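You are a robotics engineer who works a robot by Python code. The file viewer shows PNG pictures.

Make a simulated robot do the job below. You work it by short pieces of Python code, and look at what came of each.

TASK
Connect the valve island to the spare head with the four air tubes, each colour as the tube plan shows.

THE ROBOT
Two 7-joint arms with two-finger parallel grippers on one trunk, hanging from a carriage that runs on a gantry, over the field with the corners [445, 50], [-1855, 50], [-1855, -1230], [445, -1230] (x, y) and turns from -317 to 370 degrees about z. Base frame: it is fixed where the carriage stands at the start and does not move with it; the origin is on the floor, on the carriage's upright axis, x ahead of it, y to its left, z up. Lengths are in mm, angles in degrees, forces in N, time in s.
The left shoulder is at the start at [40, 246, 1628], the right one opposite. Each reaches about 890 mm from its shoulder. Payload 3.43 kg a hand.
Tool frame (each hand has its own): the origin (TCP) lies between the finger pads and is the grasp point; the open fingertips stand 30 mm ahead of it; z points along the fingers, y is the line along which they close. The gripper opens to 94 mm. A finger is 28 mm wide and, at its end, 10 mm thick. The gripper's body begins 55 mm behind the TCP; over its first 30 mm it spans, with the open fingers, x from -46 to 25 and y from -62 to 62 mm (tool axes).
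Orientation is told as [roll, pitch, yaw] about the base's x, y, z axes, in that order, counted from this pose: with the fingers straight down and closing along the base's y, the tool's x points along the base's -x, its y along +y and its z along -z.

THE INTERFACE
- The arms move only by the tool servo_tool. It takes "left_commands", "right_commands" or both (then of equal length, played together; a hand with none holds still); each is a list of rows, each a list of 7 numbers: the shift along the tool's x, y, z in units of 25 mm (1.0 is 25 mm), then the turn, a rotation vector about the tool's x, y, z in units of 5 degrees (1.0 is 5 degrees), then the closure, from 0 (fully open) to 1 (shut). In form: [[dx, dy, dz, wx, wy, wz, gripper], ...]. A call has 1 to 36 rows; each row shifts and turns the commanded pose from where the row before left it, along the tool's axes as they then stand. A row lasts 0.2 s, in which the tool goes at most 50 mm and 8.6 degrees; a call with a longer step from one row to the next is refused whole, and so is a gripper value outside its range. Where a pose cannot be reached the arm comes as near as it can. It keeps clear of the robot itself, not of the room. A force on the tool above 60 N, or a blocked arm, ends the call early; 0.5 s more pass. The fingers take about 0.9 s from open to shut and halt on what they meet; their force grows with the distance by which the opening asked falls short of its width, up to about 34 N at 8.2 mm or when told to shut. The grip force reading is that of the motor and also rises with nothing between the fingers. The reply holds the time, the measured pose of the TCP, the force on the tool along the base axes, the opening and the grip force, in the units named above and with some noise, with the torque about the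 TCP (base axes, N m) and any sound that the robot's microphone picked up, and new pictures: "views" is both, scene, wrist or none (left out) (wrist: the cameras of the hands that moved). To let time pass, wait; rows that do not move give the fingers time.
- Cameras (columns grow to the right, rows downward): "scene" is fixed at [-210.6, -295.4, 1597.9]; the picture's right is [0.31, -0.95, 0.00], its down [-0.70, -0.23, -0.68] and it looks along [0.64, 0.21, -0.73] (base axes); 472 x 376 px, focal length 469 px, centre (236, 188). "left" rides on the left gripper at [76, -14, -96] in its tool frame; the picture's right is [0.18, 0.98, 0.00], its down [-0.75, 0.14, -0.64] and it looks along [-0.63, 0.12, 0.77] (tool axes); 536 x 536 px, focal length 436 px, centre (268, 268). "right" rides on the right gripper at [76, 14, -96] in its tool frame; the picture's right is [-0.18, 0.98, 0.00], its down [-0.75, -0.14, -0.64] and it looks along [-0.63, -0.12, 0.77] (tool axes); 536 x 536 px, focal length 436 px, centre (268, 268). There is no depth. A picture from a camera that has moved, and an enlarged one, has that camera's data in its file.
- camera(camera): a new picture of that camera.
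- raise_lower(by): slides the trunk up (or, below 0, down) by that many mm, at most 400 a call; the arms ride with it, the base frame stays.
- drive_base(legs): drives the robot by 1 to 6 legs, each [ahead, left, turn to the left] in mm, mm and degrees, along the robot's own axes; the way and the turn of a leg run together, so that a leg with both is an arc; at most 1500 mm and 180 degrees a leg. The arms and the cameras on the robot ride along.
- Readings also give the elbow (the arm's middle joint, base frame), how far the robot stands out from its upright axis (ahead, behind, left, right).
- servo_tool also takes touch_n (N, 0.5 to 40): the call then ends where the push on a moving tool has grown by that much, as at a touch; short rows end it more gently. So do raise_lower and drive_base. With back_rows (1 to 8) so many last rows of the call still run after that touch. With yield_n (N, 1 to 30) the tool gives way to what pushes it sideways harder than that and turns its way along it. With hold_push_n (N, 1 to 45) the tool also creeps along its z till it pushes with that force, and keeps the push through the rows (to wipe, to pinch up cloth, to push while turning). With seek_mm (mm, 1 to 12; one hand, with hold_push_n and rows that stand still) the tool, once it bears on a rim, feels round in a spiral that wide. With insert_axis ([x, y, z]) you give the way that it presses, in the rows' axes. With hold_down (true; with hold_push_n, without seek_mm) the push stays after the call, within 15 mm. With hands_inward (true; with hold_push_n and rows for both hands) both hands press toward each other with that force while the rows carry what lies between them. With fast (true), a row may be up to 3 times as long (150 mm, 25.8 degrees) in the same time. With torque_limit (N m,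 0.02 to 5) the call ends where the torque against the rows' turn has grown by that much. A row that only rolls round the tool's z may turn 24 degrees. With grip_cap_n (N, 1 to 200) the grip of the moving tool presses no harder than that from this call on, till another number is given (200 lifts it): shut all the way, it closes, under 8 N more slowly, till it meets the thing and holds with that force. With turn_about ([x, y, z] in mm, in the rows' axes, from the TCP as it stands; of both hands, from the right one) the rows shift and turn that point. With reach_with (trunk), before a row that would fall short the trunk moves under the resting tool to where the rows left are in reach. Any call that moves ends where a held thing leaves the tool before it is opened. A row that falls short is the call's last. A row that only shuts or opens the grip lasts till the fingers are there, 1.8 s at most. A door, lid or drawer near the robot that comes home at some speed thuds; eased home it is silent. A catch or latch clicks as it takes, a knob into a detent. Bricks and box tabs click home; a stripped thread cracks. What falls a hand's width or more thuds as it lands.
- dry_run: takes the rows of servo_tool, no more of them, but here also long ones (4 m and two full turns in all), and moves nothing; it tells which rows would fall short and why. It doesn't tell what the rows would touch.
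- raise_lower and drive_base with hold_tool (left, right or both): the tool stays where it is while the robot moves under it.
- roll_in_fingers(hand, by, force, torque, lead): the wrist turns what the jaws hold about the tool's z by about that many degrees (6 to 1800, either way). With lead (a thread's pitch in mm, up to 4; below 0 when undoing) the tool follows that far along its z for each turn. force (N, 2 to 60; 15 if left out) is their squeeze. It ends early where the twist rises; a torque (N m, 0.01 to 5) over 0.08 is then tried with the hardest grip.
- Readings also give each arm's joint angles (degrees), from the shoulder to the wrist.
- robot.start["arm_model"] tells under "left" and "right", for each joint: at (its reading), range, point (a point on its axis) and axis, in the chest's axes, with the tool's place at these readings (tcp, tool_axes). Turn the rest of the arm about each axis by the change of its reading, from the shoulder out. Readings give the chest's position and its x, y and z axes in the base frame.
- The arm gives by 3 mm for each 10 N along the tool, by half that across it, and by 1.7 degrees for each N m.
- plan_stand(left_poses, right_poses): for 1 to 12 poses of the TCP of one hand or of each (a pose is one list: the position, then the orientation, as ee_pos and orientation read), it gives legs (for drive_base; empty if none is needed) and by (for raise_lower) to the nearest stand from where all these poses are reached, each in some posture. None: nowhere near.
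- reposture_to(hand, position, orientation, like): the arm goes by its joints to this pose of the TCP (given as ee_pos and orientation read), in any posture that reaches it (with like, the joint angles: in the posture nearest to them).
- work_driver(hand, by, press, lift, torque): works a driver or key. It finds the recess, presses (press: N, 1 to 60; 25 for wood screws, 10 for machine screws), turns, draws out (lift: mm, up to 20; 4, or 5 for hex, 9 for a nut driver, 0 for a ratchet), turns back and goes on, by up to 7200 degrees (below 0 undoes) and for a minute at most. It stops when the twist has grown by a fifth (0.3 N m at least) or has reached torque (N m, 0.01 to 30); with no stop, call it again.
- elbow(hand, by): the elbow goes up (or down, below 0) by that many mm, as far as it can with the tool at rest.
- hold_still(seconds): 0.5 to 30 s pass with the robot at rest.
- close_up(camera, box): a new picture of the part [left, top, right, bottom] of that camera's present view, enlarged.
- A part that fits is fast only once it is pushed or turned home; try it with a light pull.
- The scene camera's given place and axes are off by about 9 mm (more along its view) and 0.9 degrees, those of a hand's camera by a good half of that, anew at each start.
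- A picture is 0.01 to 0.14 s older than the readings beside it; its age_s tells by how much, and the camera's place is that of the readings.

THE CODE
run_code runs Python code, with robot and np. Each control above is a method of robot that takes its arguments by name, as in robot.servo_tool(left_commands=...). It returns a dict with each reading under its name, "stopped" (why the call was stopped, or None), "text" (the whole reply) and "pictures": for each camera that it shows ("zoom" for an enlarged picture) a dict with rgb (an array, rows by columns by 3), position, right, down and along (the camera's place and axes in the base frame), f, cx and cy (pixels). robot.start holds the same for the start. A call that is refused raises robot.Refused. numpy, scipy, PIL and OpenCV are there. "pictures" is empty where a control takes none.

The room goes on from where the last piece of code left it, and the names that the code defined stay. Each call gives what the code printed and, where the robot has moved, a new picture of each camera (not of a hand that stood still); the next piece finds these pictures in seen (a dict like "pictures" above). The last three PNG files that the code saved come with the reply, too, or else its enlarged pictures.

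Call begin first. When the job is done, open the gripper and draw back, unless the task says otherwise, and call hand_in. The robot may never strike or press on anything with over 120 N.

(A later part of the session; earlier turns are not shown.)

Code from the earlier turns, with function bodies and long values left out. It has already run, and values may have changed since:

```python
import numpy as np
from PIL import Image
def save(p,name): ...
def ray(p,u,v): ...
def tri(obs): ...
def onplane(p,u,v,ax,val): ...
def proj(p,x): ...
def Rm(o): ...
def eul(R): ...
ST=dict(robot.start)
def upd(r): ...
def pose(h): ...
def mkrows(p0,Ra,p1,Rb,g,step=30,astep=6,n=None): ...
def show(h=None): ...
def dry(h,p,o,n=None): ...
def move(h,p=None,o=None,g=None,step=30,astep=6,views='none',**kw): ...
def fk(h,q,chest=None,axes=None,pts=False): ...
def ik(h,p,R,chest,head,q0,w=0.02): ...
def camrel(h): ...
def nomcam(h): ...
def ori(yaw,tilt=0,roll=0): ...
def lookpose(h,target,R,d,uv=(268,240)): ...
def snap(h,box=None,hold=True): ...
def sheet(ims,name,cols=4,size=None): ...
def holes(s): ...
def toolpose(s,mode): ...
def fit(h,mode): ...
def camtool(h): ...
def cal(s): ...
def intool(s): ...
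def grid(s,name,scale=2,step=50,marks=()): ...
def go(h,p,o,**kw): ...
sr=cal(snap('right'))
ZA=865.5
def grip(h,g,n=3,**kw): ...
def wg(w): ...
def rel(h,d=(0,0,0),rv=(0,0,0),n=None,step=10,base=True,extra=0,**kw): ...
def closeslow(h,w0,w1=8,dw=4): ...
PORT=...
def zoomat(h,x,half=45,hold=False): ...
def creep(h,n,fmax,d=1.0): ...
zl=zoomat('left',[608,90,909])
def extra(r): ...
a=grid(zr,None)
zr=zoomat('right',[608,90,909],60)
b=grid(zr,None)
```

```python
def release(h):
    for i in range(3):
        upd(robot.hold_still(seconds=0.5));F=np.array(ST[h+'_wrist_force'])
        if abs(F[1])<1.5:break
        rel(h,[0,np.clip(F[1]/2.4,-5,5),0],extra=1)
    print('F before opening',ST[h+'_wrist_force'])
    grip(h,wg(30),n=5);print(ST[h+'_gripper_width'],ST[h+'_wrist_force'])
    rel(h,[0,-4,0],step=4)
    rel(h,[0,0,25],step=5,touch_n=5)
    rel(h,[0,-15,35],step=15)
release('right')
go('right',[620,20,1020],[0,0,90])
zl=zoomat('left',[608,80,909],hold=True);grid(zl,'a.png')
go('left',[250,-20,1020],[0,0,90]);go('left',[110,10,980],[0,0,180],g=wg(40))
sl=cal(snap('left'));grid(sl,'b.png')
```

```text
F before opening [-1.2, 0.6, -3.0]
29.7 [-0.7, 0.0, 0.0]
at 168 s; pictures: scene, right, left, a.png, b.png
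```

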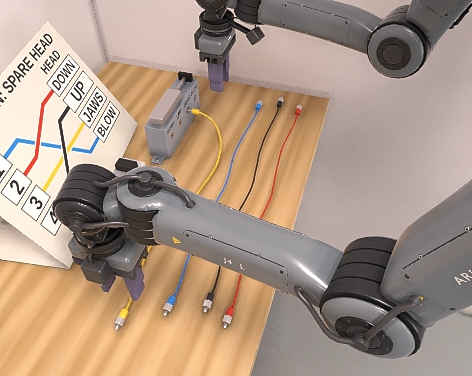

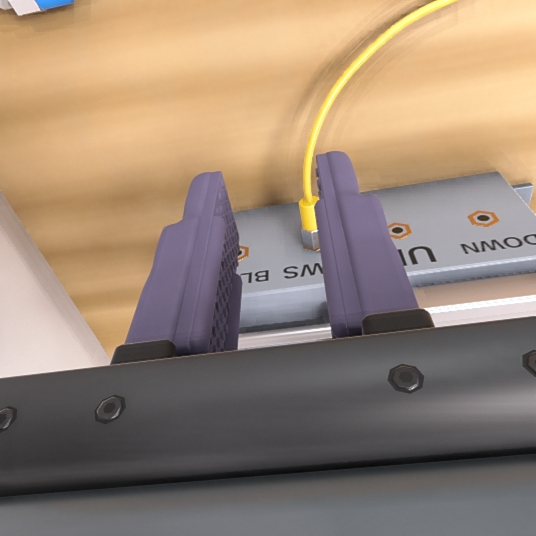

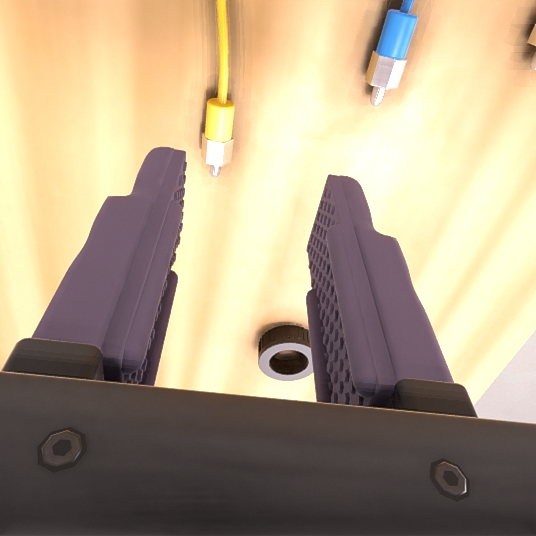

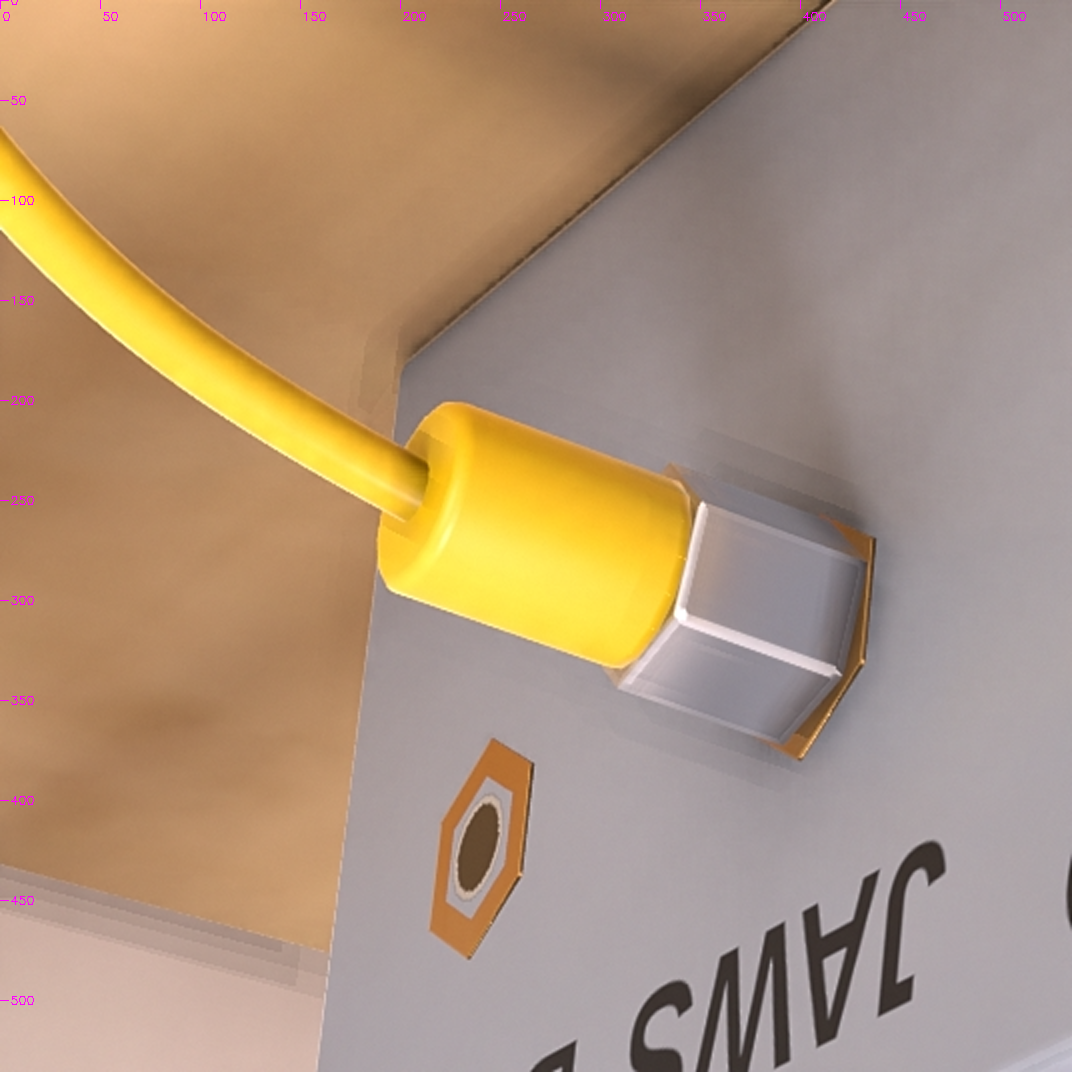

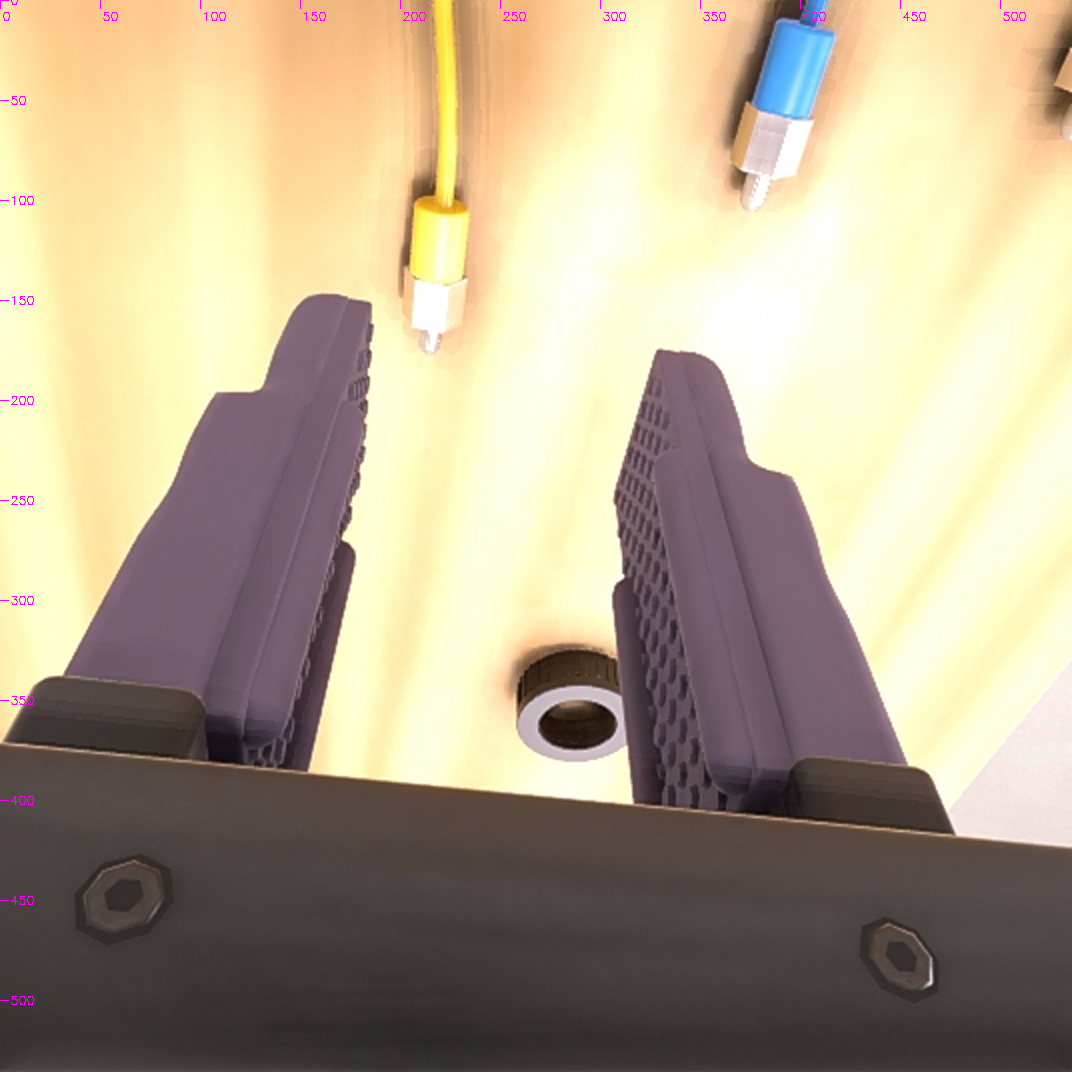

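```python
def plugpose(s,tip,rear,back=30):
    a=onplane(s,*tip,2,ZA);b=onplane(s,*rear,2,ZA);d=(a-b)/np.linalg.norm(a-b)
    yaw=np.degrees(np.arctan2(d[1],d[0]));print('tip',a,'rear',b,'len',np.linalg.norm(a-b),'yaw',yaw)
    return a-back*d,yaw
def hover(h,c,yaw,w=36,z=908):
    p,_=pose(h)
    go(h,[c[0],c[1],max(min(p[2],960),935)],[0,0,yaw],g=wg(w))
    go(h,[c[0],c[1],z],[0,0,yaw],step=10,touch_n=4)
    s=cal(snap(h));print(s['tp'],eul(s['tR']))
    z=cal(snap(h,[188,100,348,260],hold=False));grid(z,'a.png');return z
c,yaw=plugpose(sl,(215,176),(222,103))
z=hover('left',c,yaw)
```

```text
tip [ 72.92  23.11 865.5 ] rear [110.14  23.42 865.5 ] len 37.2185872540963 yaw -179.51860676606623
[101.69  22.72 908.  ] [  -0.01   -0.12 -179.51]
at 172 s; pictures: scene, left, a.png
```

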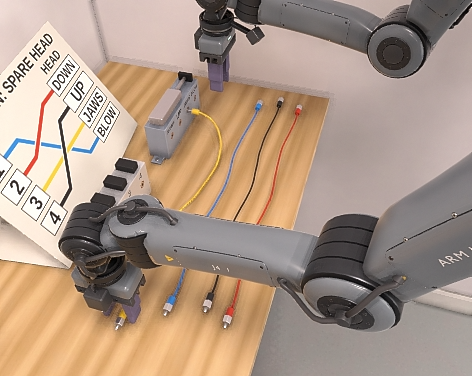

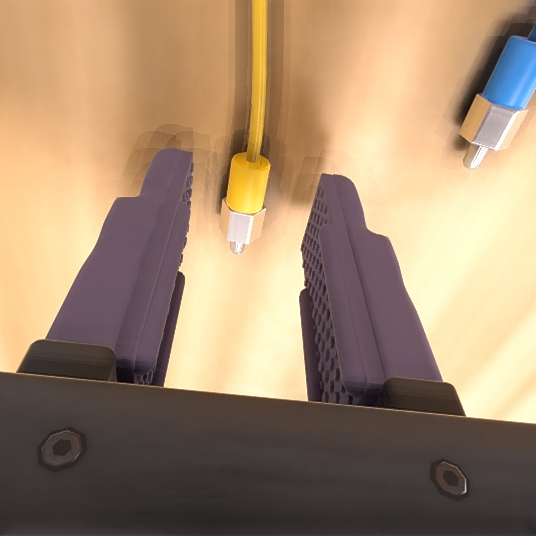

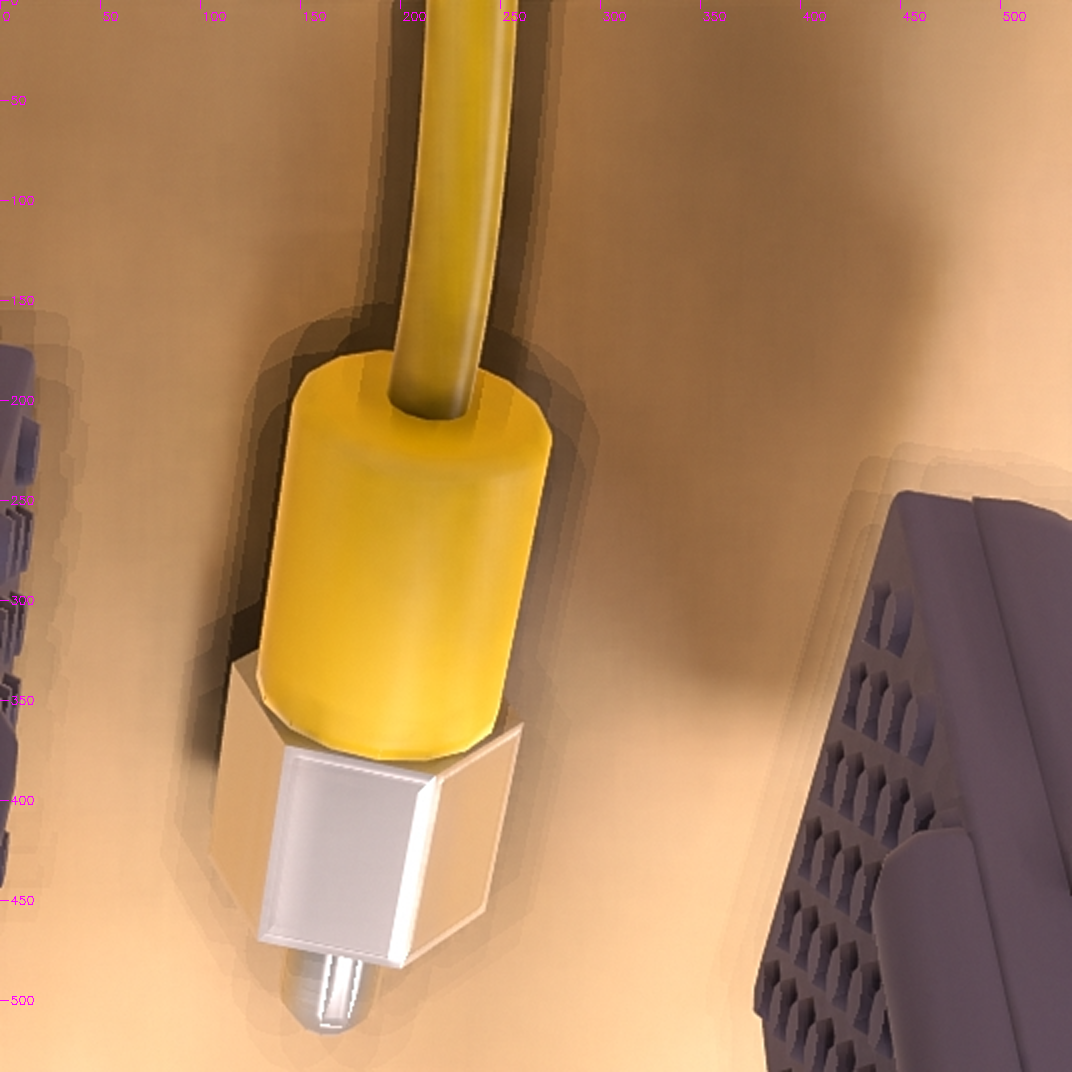

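```python
def pick(h,z,tip,rear,back=30,w=36):
    c,yaw=plugpose(z,tip,rear,back)
    d=c-z['tp'];dy=(yaw-eul(z['tR'])[2]+180)%360-180
    print('corr',d[:2],dy)
    rel(h,[d[0],d[1],896-z['tp'][2]],rv=[0,0,dy if abs(dy)>1.5 else 0],step=6,touch_n=4)
    r=rel(h,[0,0,-10],step=1,touch_n=3);show(h)
    if ST[h+'_ee_pos'][2]>892.5 or not r['stopped']: raise Exception('check height')
    rel(h,[0,0,1.3],extra=1)
    closeslow(h,w);show(h)
    s=cal(snap(h));print(s['tp'],eul(s['tR']))
    z=cal(snap(h,[188,130,348,290],hold=False));grid(z,'a.png');return z
z=pick('left',z,(165,513),(216,198))
```

```text
tip [ 71.54  23.45 865.5 ] rear [110.49  24.02 865.5 ] len 38.949711236953874 yaw -179.16464458386224
corr [-0.15  1.17] 0.3432484249958918
STOP: stopped in row 9 (left hand): the force on the tool changed by as much as was asked; the commanded pose now li
left [101.9, 23.6, 890.2] [-0.1, -0.1, -179.5] F [0.3, -0.2, -0.6] w 36.1 0.1 J [20.3, -6.5, -4.4, 54.5, 17.7, -74.7, 79.5] el [78.0, -316.3, 1202.7]
STOPPED stopped in row 9 (left hand): the force on the tool changed by as much as was asked; the commanded pose now lies on the row's line, as far along as the tool got
left [102.3, 24.5, 889.5] [-0.1, 0.0, -179.0] F [-0.6, -0.7, -0.2] w 13.6 34.1 J [20.2, -6.5, -4.5, 54.7, 18.0, -74.8, 79.7] el [78.0, -316.3, 1202.7]
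[102.68  24.21 890.19] [  -0.04   -0.07 -178.95]
at 180 s; pictures: scene, left, a.png
```

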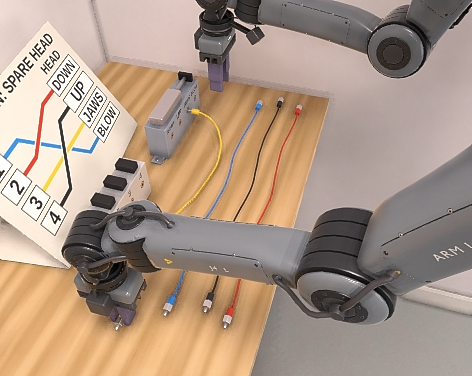

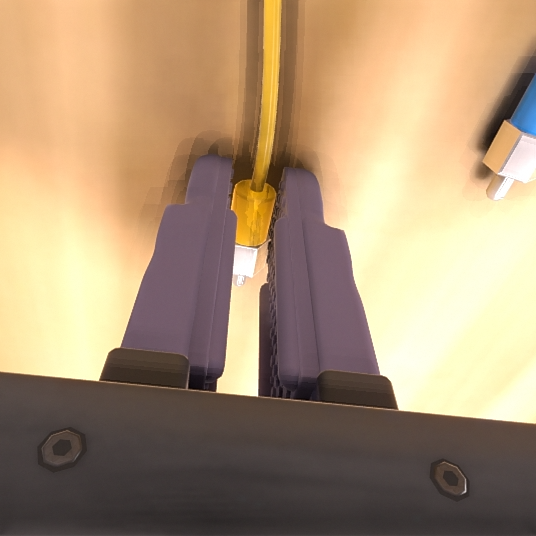

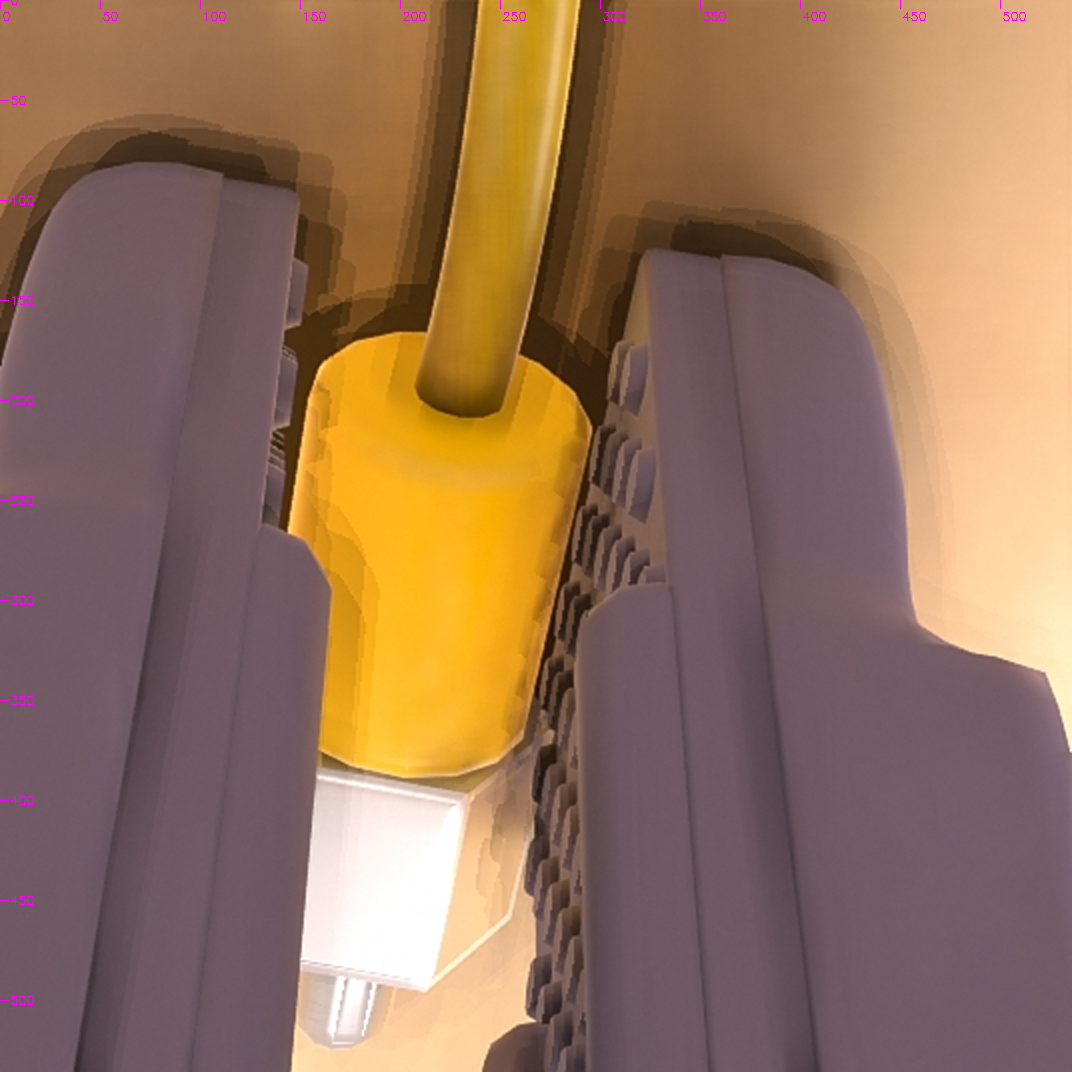

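```python
T=intool(z);print('tip',onplane(T,170,520,2,24.7),'rear',onplane(T,233,195,2,24.7))
go('left',[125,10,1000],[0,0,180],step=15)
go('left',[220,0,1010],[0,0,135],step=15,astep=5)
go('left',[309,20,980],[0,0,90],step=15,astep=5)
go('left',[309.1,54,934],[0,0,90],step=10);show('left')
def observe(h,port):
    Ro=ori(20,35) if h=='left' else ori(160,35)
    po=lookpose(h,[port[0],85,909],Ro,340,(268,200));go(h,po,Ro);print(po)
observe('right',PORT['3'])
def views(h,port,half=70,obs=True):
    o='left' if h=='right' else 'right'
    s=cal(snap(h));print(s['tp'],eul(s['tR']),ST[h+'_wrist_force'])
    print('holes',[onplane(s,*u,1,port[1]) for u in holes(s)])
    zh=zoomat(h,[port[0],92,909],half);ims=[grid(zh,None,marks=[port])];zo=None
    if obs: zo=zoomat(o,[port[0],88,909]);ims.append(grid(zo,None,marks=[port]))
    for i,im in enumerate(ims): Image.fromarray(im).save('ab'[i]+'.png')
    return zh,zo
zh,zo=views('left',PORT['3'])
```

```text
tip [-29.99   0.42  24.7 ] rear [ 8.72  0.71 24.7 ]
left [307.9, 54.7, 931.5] [-0.1, -0.3, 90.3] F [0.6, 0.1, -0.4] w 13.6 34.6 J [39.8, -17.4, -23.1, 26.3, -6.0, -68.7, 34.0] el [150.0, -229.9, 1277.8]
DRY right hand would fall short: row 7, 8 (row 7: the arm would meet the robot's body; short by 18.0 mm and 10.0 degrees; another posture of the arm reaches the last pose; with reach_with the robot looks for a place from which the rows are in reach)
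Traceback (most recent call last):
  File "code35", line 10, in <module>
    observe('right',PORT['3'])
    ~~~~~~~^^^^^^^^^^^^^^^^^^^
  File "code35", line 9, in observe
    po=lookpose(h,[port[0],85,909],Ro,340,(268,200));go(h,po,Ro);print(po)
                                                     ~~^^^^^^^^^
  File "code21", line 4, in go
    if 'every row' not in t: print('DRY',t);raise Exception('not in reach')
                                            ^^^^^^^^^^^^^^^^^^^^^^^^^^^^^^^
Exception: not in reach
at 189 s; pictures: scene, left
```

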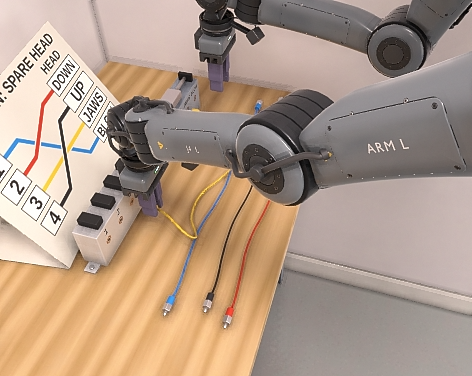

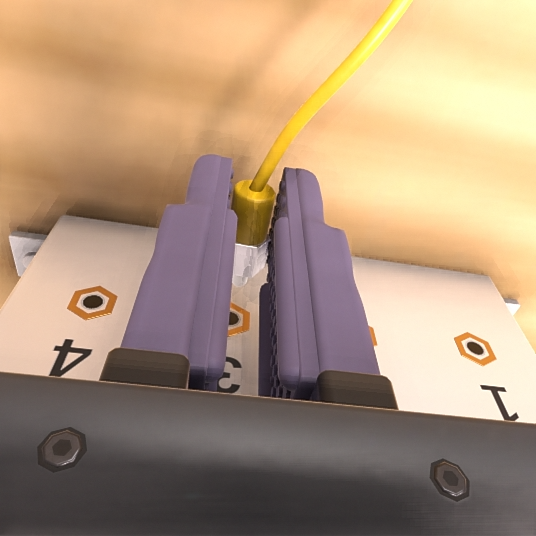

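```python
go('left',[309.1,35,945],[0,0,90],step=10)
r=upd(robot.drive_base(legs=[[50,-20,0]],hold_tool='both'));show();print(ST['robot x, y, heading'],ST['chest position'])
z=robot.close_up(camera='scene',box=[130,150,270,270])['pictures']['zoom'];save(z,'a.png')
```

```text
left [308.4, 34.3, 944.4] [0.3, 0.3, 90.2] F [0.5, 0.4, -1.3] w 13.6 34.0 J [19.8, -9.8, -27.6, 61.9, -7.7, -84.2, 36.6] el [129.8, -272.9, 1205.8]
right [620.0, 17.9, 1018.3] [-0.2, -0.1, 90.0] F [-0.2, -0.5, 0.4] w 29.7 0.1 J [7.5, -1.3, 15.2, 93.3, -18.3, -100.6, 3.5] el [551.9, -333.0, 1175.3]
[310.3, -450.2, 90.7] [305.7, -448.9, 1506.1]
at 192 s; pictures: scene, left, a.png
```

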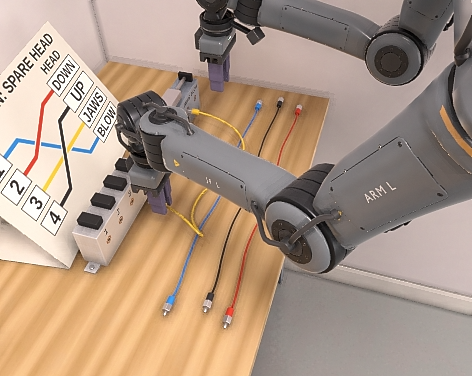

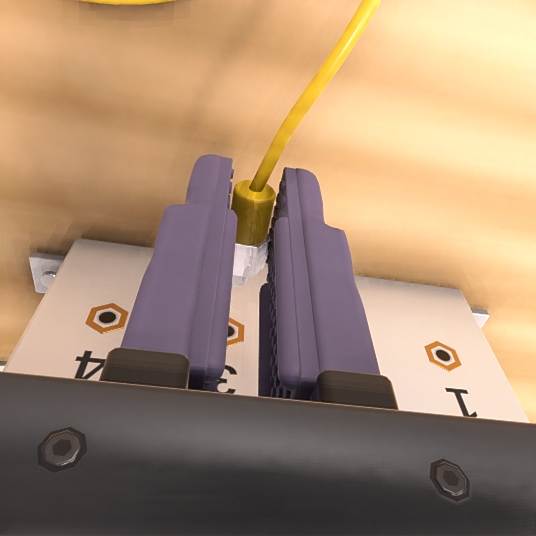

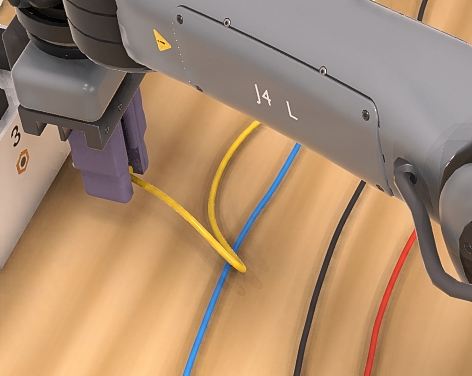

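```python
go('right',[600,-20,1060],[0,0,130])
s=cal(snap('right'));a=s['rgb']
go('left',[250,-30,1040],[0,0,90],step=15)
s=cal(snap('right'));b=s['rgb']
sheet([a,b],'a.png',cols=2);show()
```

```text
left [250.6, -28.7, 1039.0] [0.3, 0.1, 90.2] F [-0.4, 0.1, -0.1] w 13.6 34.0 J [4.9, -4.7, -23.3, 97.3, -10.2, -104.1, 33.3] el [100.3, -354.6, 1176.3]
right [598.2, -20.4, 1059.4] [-0.2, -0.1, 130.1] F [-0.7, 0.0, -0.2] w 29.7 0.0 J [0.7, 2.5, 4.1, 107.0, 7.9, -107.7, -51.5] el [566.3, -373.9, 1169.6]
at 199 s; pictures: scene, right, left, a.png
```

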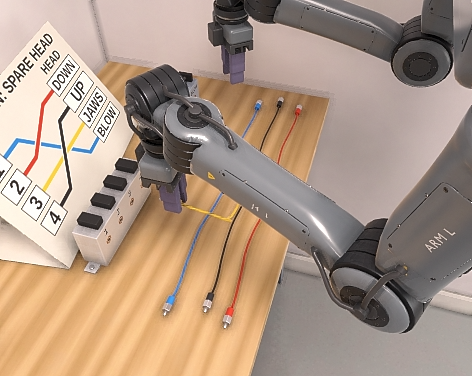

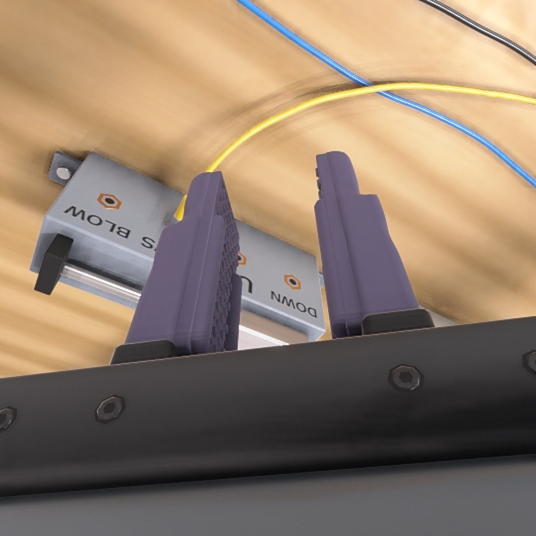

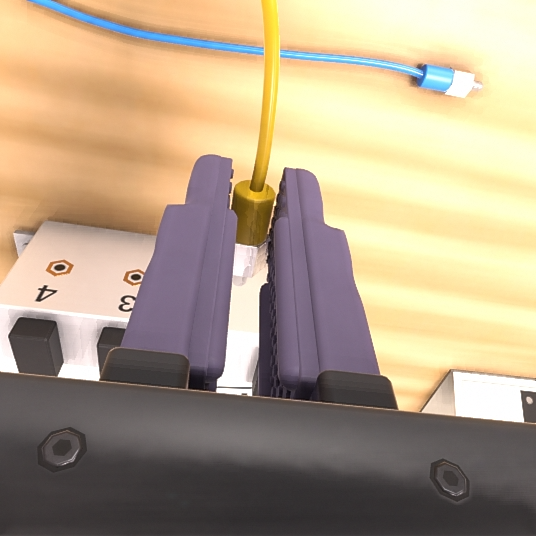

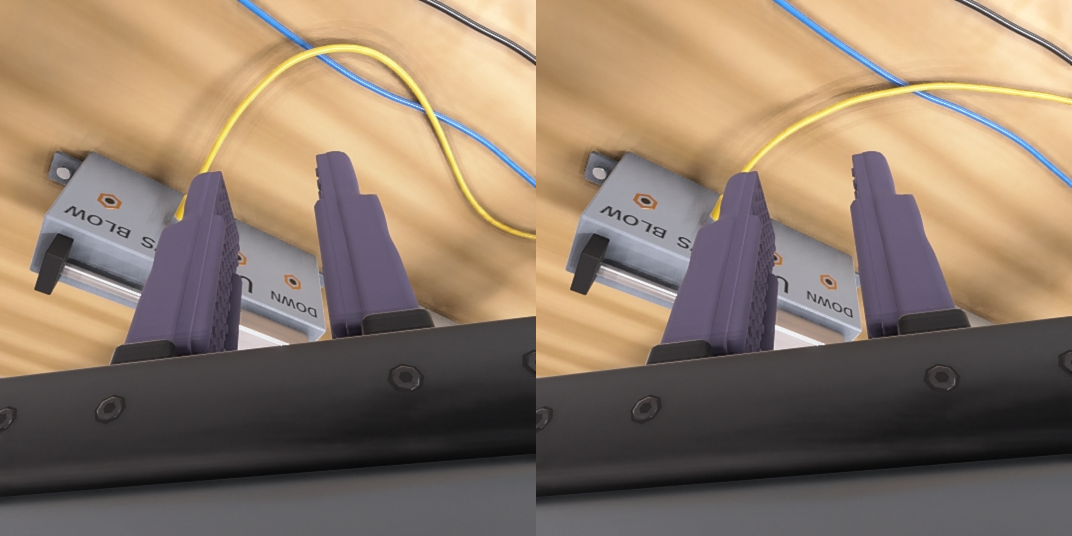

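```python
go('left',[309,-50,1000],[0,0,90],step=15)
go('left',[309,-20,950],[0,0,90],step=15)
go('left',[309.1,54,933.5],[0,0,90],step=10);show('left')
def observe(h,port):
    for yw,ti,d in((20,35,340),(35,35,340),(45,30,340),(30,25,360)):
        Ro=ori(yw,ti) if h=='left' else ori(180-yw,ti)
        po=lookpose(h,[port[0],85,909],Ro,d,(268,200))
        if 'every row' in dry(h,po,Ro): go(h,po,Ro);print('observer',yw,po);return
    print('no observer pose')
observe('right',PORT['3']);show('right')
zh,zo=views('left',PORT['3'])
```

```text
left [310.9, 53.4, 934.6] [-0.1, -0.4, 90.1] F [0.9, -0.7, -0.6] w 13.6 34.1 J [23.8, -11.1, -26.8, 54.0, -7.3, -79.8, 35.8] el [137.3, -249.9, 1217.6]
observer 30 [ 460.45  -25.37 1056.62]
right [461.5, -23.2, 1059.6] [0.4, -25.3, 149.8] F [-0.4, -0.4, 0.2] w 29.7 0.0 J [0.0, -11.3, -5.9, 107.4, 67.1, -100.2, -120.6] el [482.8, -375.9, 1175.0]
Traceback (most recent call last):
  File "code38", line 12, in <module>
    zh,zo=views('left',PORT['3'])
          ^^^^^
NameError: name 'views' is not defined
at 206 s; pictures: scene, right, left
```

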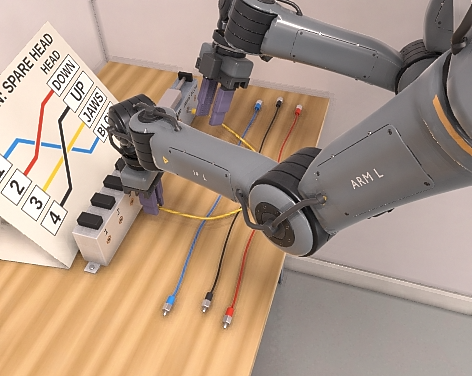

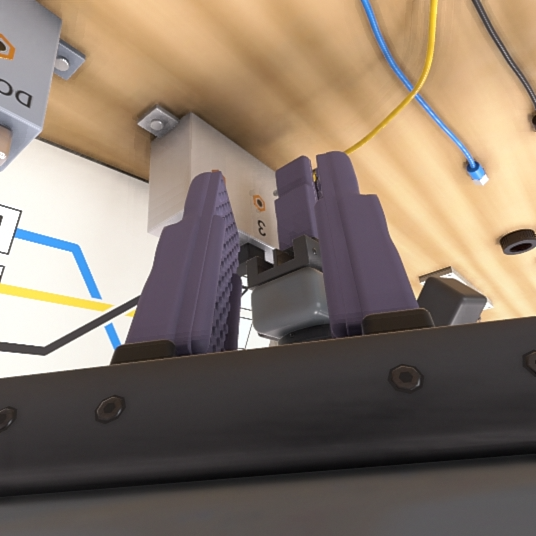

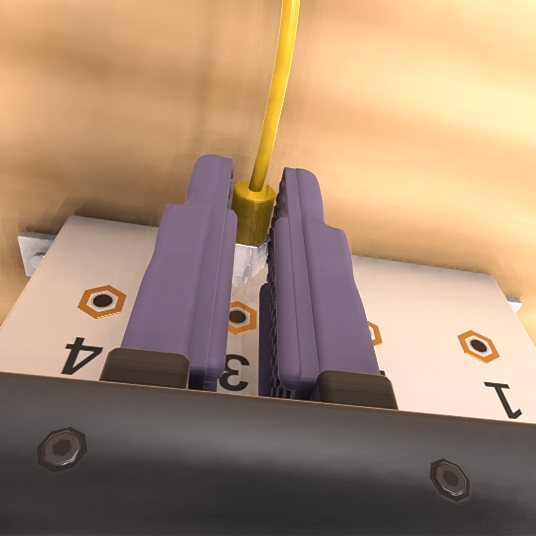

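```python
def views(h,port,half=45,obs=True):
    o='left' if h=='right' else 'right'
    s=cal(snap(h));print(s['tp'],eul(s['tR']),ST[h+'_wrist_force'])
    print('holes',[onplane(s,*u,1,port[1]) for u in holes(s)])
    zh=zoomat(h,[port[0],95,909],half);ims=[grid(zh,None,marks=[port])];zo=None
    if obs: zo=zoomat(o,[port[0],92,909]);ims.append(grid(zo,None,marks=[port]))
    for i,im in enumerate(ims): Image.fromarray(im).save('ab'[i]+'.png')
    return zh,zo
s=cal(snap('left'));print(s['tp'])
rel('left',[309.1-s['tp'][0],64.5-s['tp'][1],933.5-s['tp'][2]],step=3,touch_n=3)
zh,zo=views('left',PORT['3'])
```

```text
[310.77  52.99 934.81]
[308.94  64.75 932.57] [-0.02 -0.36 90.13] [0.5, -0.4, -0.6]
holes [array([296.74, 100.2 , 830.47]), array([210.39, 100.2 , 908.19])]
at 208 s; pictures: scene, left, a.png, b.png
```

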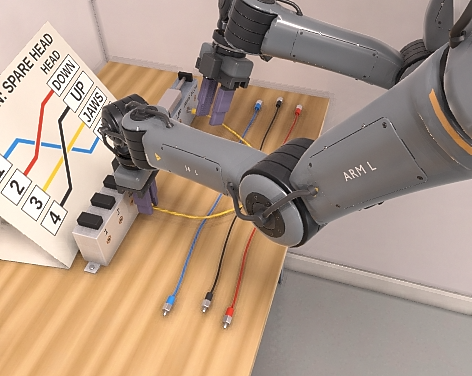

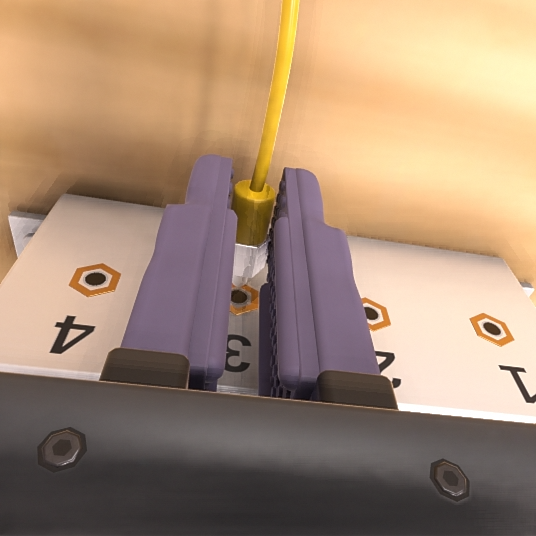

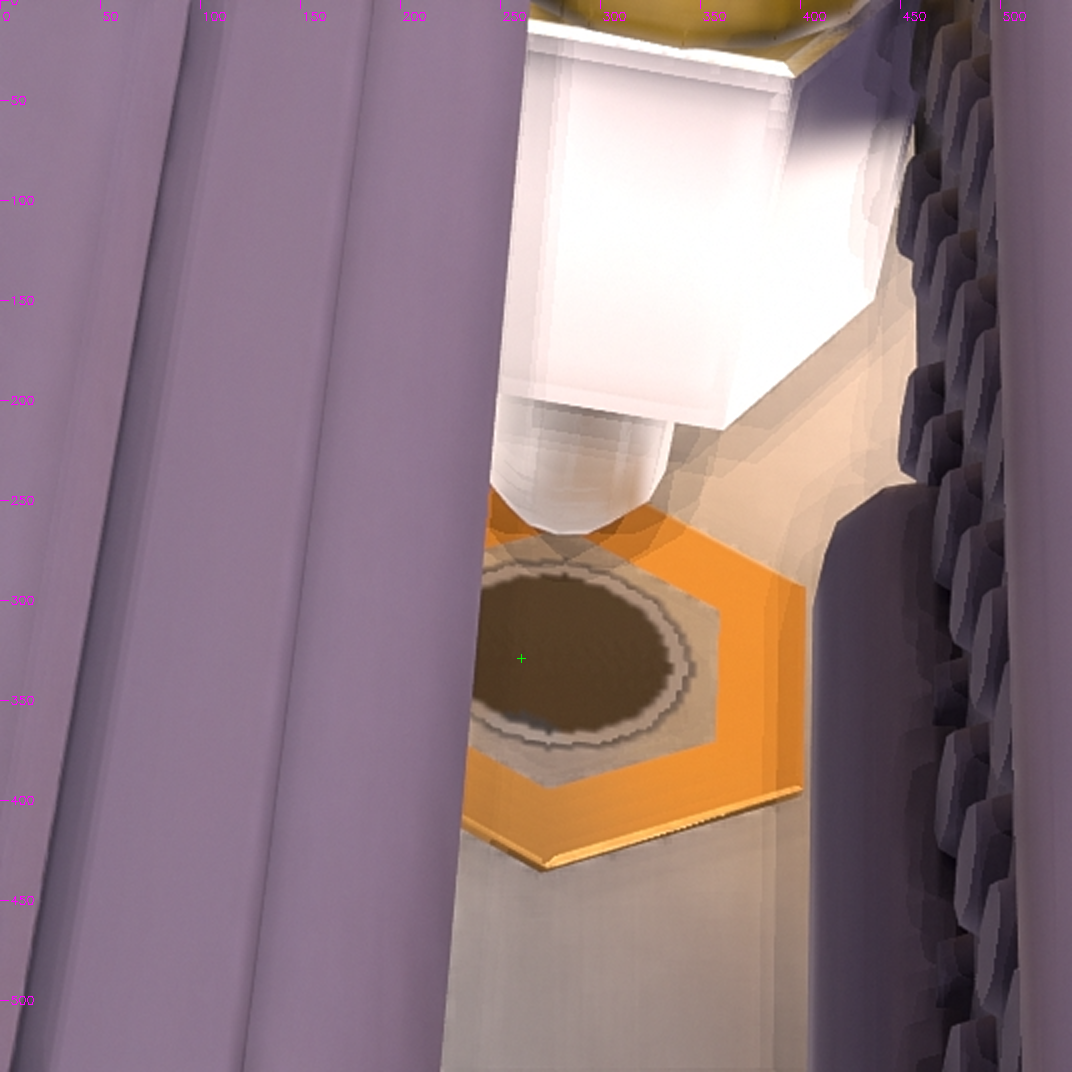

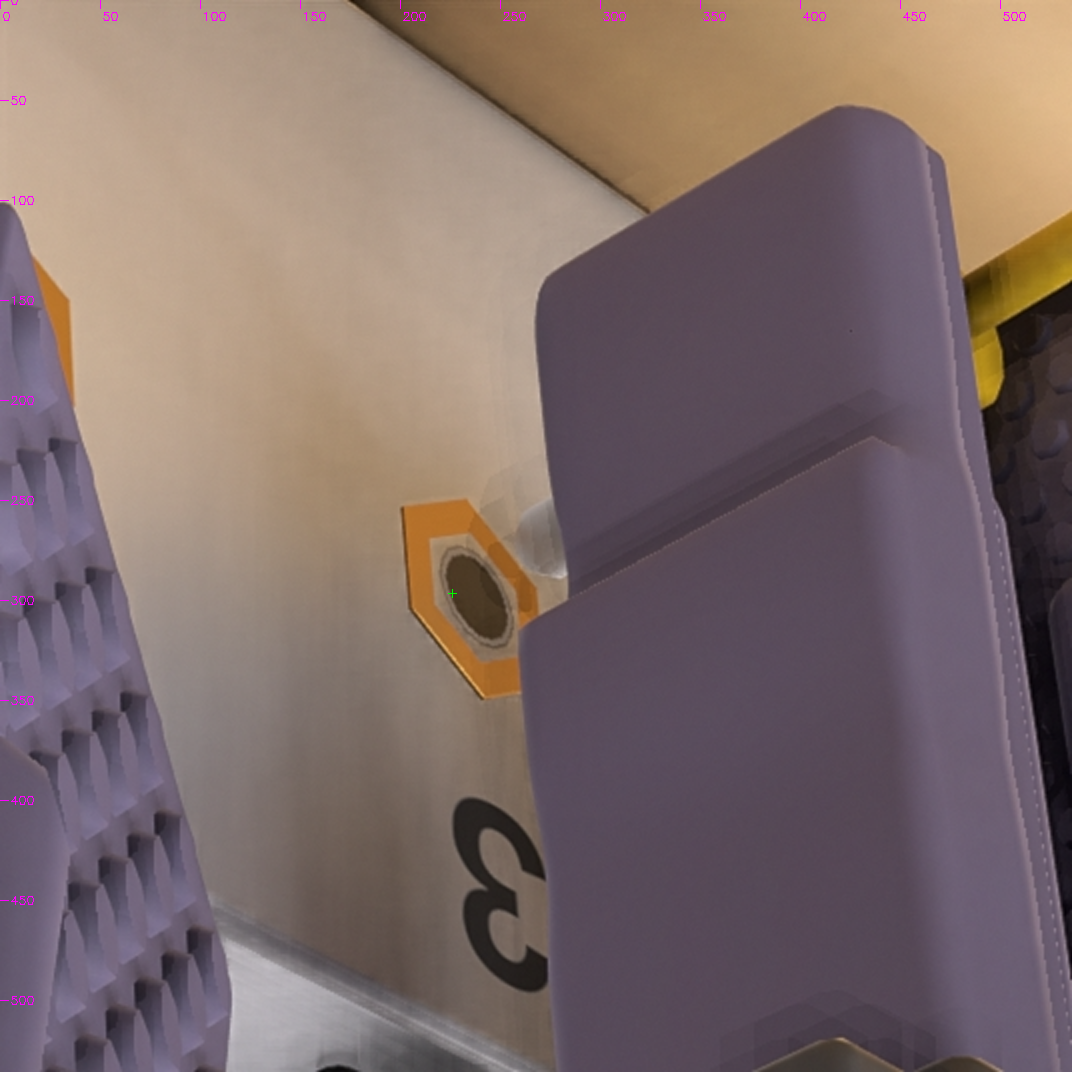

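```python
def offs(zh,zo,hh,th,ho,to):
    P,e1=tri([(zh,*hh),(zo,*ho)]);Tp,e2=tri([(zh,*th),(zo,*to)])
    print('port',P,e1,'tip',Tp,e2,'port-tip',P-Tp);return P-Tp
d=offs(zh,zo,(281,327),(286,252),(239,298),(263,276))
def offs1(zh,hh,th,ztool=24.7):
    Tt=onplane(intool(zh),*th,2,ztool);Tp=zh['tp']+zh['tR']@Tt
    P=onplane(zh,*hh,1,100.3);print('own: tiptool',Tt,'tip',Tp,'port',P,'port-tip',P-Tp);return P-Tp
offs1(zh,(281,327),(286,252))
```

```text
port [308.03  98.9  909.39] [0.23, 0.23] tip [308.46  93.97 908.29] [0.2, 0.2] port-tip [-0.43  4.92  1.1 ]
own: tiptool [-29.55   0.45  24.7 ] tip [308.43  94.45 908.05] port [307.91 100.3  908.27] port-tip [-0.51  5.85  0.22]
at 208 s; pictures: none, as the robot has not moved
```

```python
def insert(h,gap,fend=17):
    y0=cal(snap(h))['tp'][1];yc=y0+gap;snapd=False;F=np.zeros(3)
    if gap>2: rel(h,[0,gap-1.5,0],step=2,touch_n=4)
    for i in range(24):
        ex=np.array([F[0],F[2]]);c=np.clip(np.where(np.abs(ex)>1.2,ex/6,0),-0.5,0.5)
        r=rel(h,[c[0],1.3,c[1]],extra=3);F=np.array(ST[h+'_wrist_force']);e=extra(r)
        dep=ST[h+'_ee_pos'][1]-yc
        print(i,'in %.1f'%dep,ST[h+'_ee_pos'],F,e)
        if any('snap' in x or 'click' in x for x in e): snapd=True
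        if r['stopped']:break
        if dep<2.5 and -F[1]>9: print('BLOCKED');return False
        if snapd and -F[1]>fend:break
        if -F[1]>26:break
    return snapd
def pull(h,f=5):
    y1=ST[h+'_ee_pos'][1];F=ST[h+'_wrist_force']
    rel(h,[0,min(0,F[1]/2.6),0],step=3,extra=2)
    for i in range(8):
        F=np.array(ST[h+'_wrist_force']);ex=np.array([F[0],F[2]]);c=np.clip(np.where(np.abs(ex)>1.2,ex/6,0),-0.7,0.7)
        r=rel(h,[c[0],-1.3,c[1]],extra=3);F=ST[h+'_wrist_force'];print('pull',ST[h+'_ee_pos'],F,extra(r))
        if F[1]>f:break
    print('moved back',y1-ST[h+'_ee_pos'][1]);return F[1]>f and y1-ST[h+'_ee_pos'][1]<2.5
rel('left',[-0.45,0,0.8],extra=1)
ok=insert('left',5.2)
if ok: print(pull('left'))
z=zoomat('left',[309,90,909],60);grid(z,'a.png')
```

```text
0 in 1.0 [309.3, 70.9, 933.3] [ 0.3  0.6 -0.7] []
1 in 0.1 [308.3, 70.0, 933.6] [-1.  -0.8  0.3] []
2 in 2.1 [309.7, 72.0, 933.6] [-1.4 -2.5  2.3] []
3 in 2.2 [309.5, 72.1, 933.5] [-1.4 -3.8  3.2] []
4 in 2.3 [309.4, 72.2, 933.6] [-0.2 -4.3  0.1] []
5 in 4.9 [309.2, 74.8, 933.1] [ 0.2 -4.7  0.4] []
6 in 4.7 [309.1, 74.6, 933.3] [-0.8 -6.1  1.2] []
7 in 5.2 [309.1, 75.1, 933.3] [-1.9 -7.1  1.8] []
8 in 5.9 [309.0, 75.8, 933.1] [-1.6 -9.4  3.8] []
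9 in 6.4 [309.0, 76.3, 933.2] [ -0.4 -10.4   1.7] []
10 in 5.3 [307.8, 75.2, 933.2] [ -0.8 -11.7   2.3] []
11 in 9.3 [309.1, 79.2, 934.5] [-0.2 -8.7  1. ] ['heard: snap']
12 in 10.7 [307.6, 80.6, 933.1] [-1.2 -9.5  1. ] []
13 in 10.8 [307.6, 80.7, 933.2] [ -0.6 -13.1   3.1] []
14 in 10.8 [307.6, 80.7, 933.2] [ -1.5 -14.4   3.3] []
15 in 10.9 [307.6, 80.8, 933.2] [ -0.5 -15.9   2.1] []
16 in 10.9 [307.6, 80.8, 933.3] [  0.8 -17.8   2.9] []
pull [307.5, 80.5, 933.2] [2.4, -1.8, -6.4] []
pull [307.5, 80.4, 933.2] [1.0, -0.6, -7.0] []
pull [307.6, 80.4, 933.2] [0.5, 2.2, -7.4] []
pull [307.5, 80.3, 933.1] [1.6, 3.1, -7.0] []
pull [307.5, 80.2, 933.1] [0.3, 4.3, -5.4] []
pull [307.6, 80.1, 933.0] [0.2, 6.0, -3.1] []
moved back 0.7000000000000028
True
at 232 s; pictures: scene, left, a.png
```

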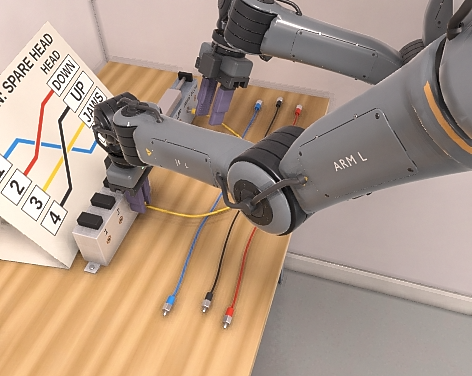

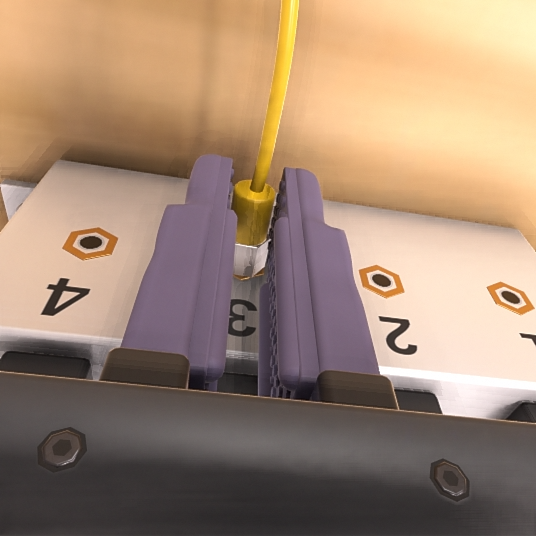

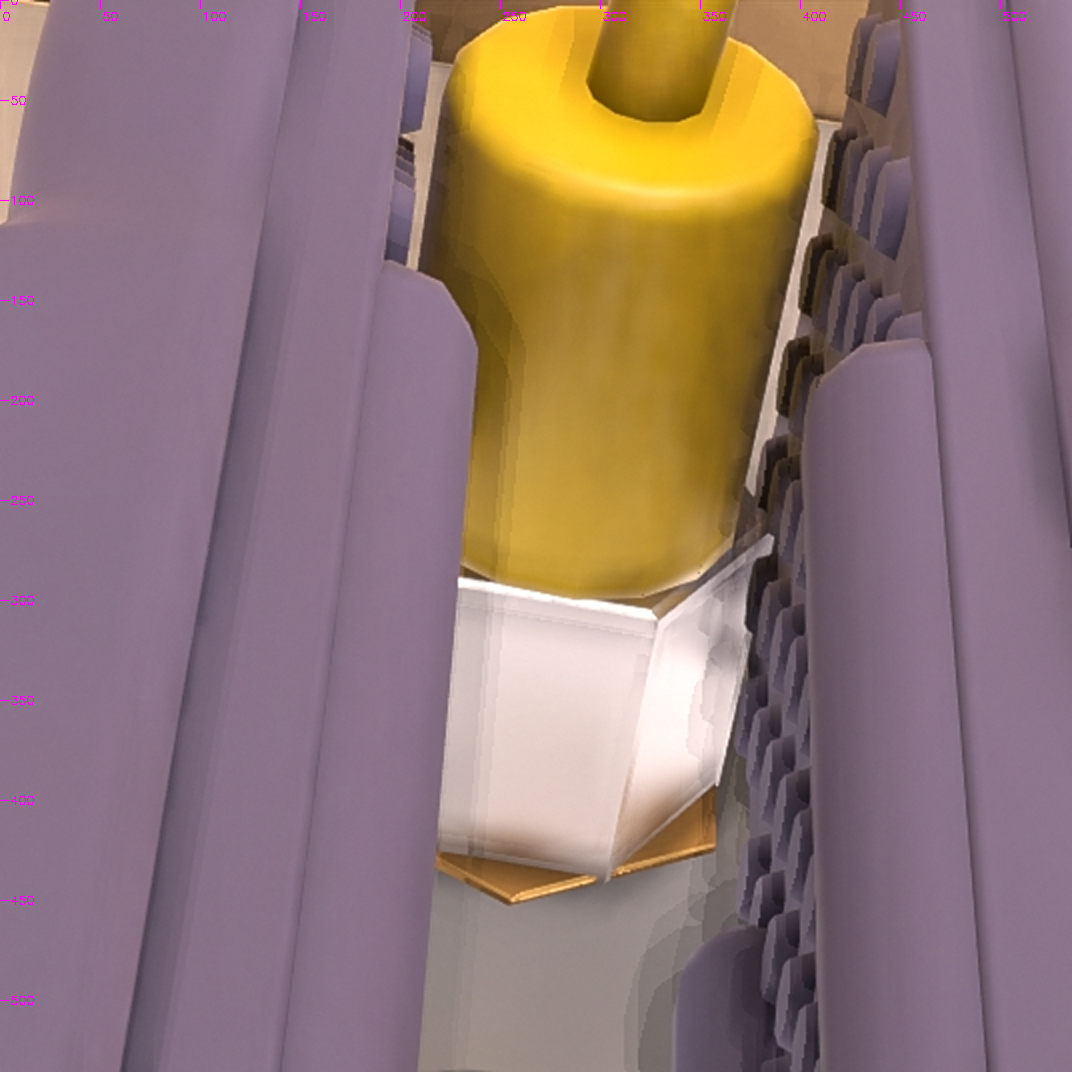

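```python
def release(h):
    for i in range(4):
        upd(robot.hold_still(seconds=0.5));F=np.array(ST[h+'_wrist_force'])
        if np.abs(F).max()<2:break
        rel(h,np.clip([F[0]/6,F[1]/2.6,F[2]/6],-4,4),extra=1)
    print('F before opening',ST[h+'_wrist_force'])
    grip(h,wg(28),n=5);print(ST[h+'_gripper_width'],ST[h+'_wrist_force'])
    rel(h,[0,-3,0],step=4)
    rel(h,[0,0,25],step=5,touch_n=5)
    rel(h,[0,-15,35],step=15)
release('left')
go('right',[600,-20,1030],[0,0,90]);go('right',[680,-45,1000],[0,0,45]);go('right',[700,-45,980],[0,0,0],g=wg(40))
go('left',[230,0,1000],[0,0,110]);go('left',[160,-46,980],[0,0,180],g=wg(40));show()
sr=cal(snap('right'));sl=cal(snap('left'))
grid(sr,'a.png');grid(sl,'b.png')
```

```text
F before opening [-0.4, 0.3, 0.4]
27.5 [0.4, -0.3, 0.4]
DRY right hand would fall short: row 7 (row 7: the arm would meet the robot's body; short by 15.0 mm and 7.0 degrees; another posture of the arm reaches the last pose; with reach_with the robot looks for a place from which the rows are in reach)
Traceback (most recent call last):
  File "code42", line 13, in <module>
    go('right',[600,-20,1030],[0,0,90]);go('right',[680,-45,1000],[0,0,45]);go('right',[700,-45,980],[0,0,0],g=wg(40))
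    ~~^^^^^^^^^^^^^^^^^^^^^^^^^^^^^^^^^
  File "code21", line 4, in go
    if 'every row' not in t: print('DRY',t);raise Exception('not in reach')
                                            ^^^^^^^^^^^^^^^^^^^^^^^^^^^^^^^
Exception: not in reach
at 241 s; pictures: scene, left
```

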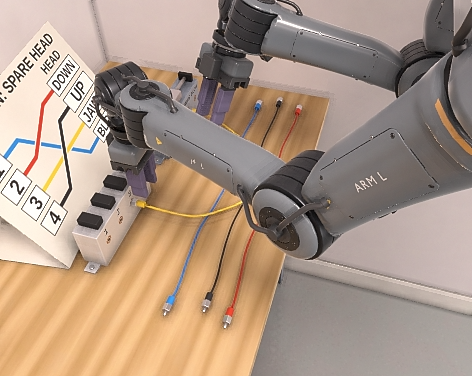

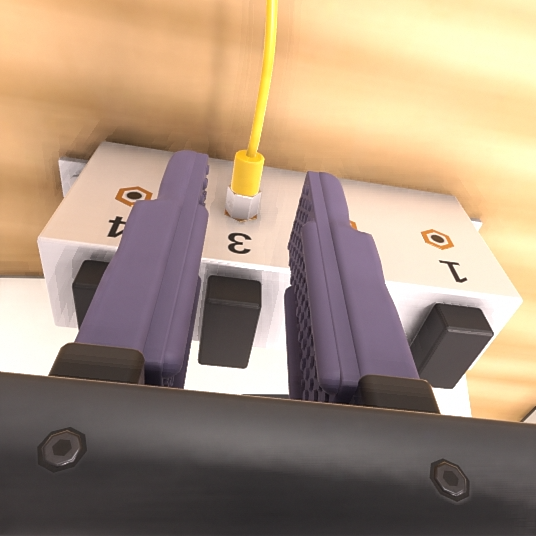

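```python
go('right',[580,0,1010],ori(90,15));go('right',[680,-30,990],[0,0,45]);go('right',[700,-45,980],[0,0,0],g=wg(40))
go('left',[230,10,990],[0,0,110]);go('left',[160,-46,980],[0,0,180],g=wg(40));show()
sr=cal(snap('right'));sl=cal(snap('left'))
grid(sr,'a.png');grid(sl,'b.png')
```

```text
DRY right hand would fall short: row 3, 4, 5, 6, 7 (row 3: the arm would meet the robot's body; short by 7.0 mm and 3.0 degrees; another posture of the arm reaches the last pose; with reach_with the robot looks for a place from which the rows are in reach)
Traceback (most recent call last):
  File "code43", line 2, in <module>
    go('right',[580,0,1010],ori(90,15));go('right',[680,-30,990],[0,0,45]);go('right',[700,-45,980],[0,0,0],g=wg(40))
    ~~^^^^^^^^^^^^^^^^^^^^^^^^^^^^^^^^^
  File "code21", line 4, in go
    if 'every row' not in t: print('DRY',t);raise Exception('not in reach')
                                            ^^^^^^^^^^^^^^^^^^^^^^^^^^^^^^^
Exception: not in reach
at 241 s; pictures: scene
```

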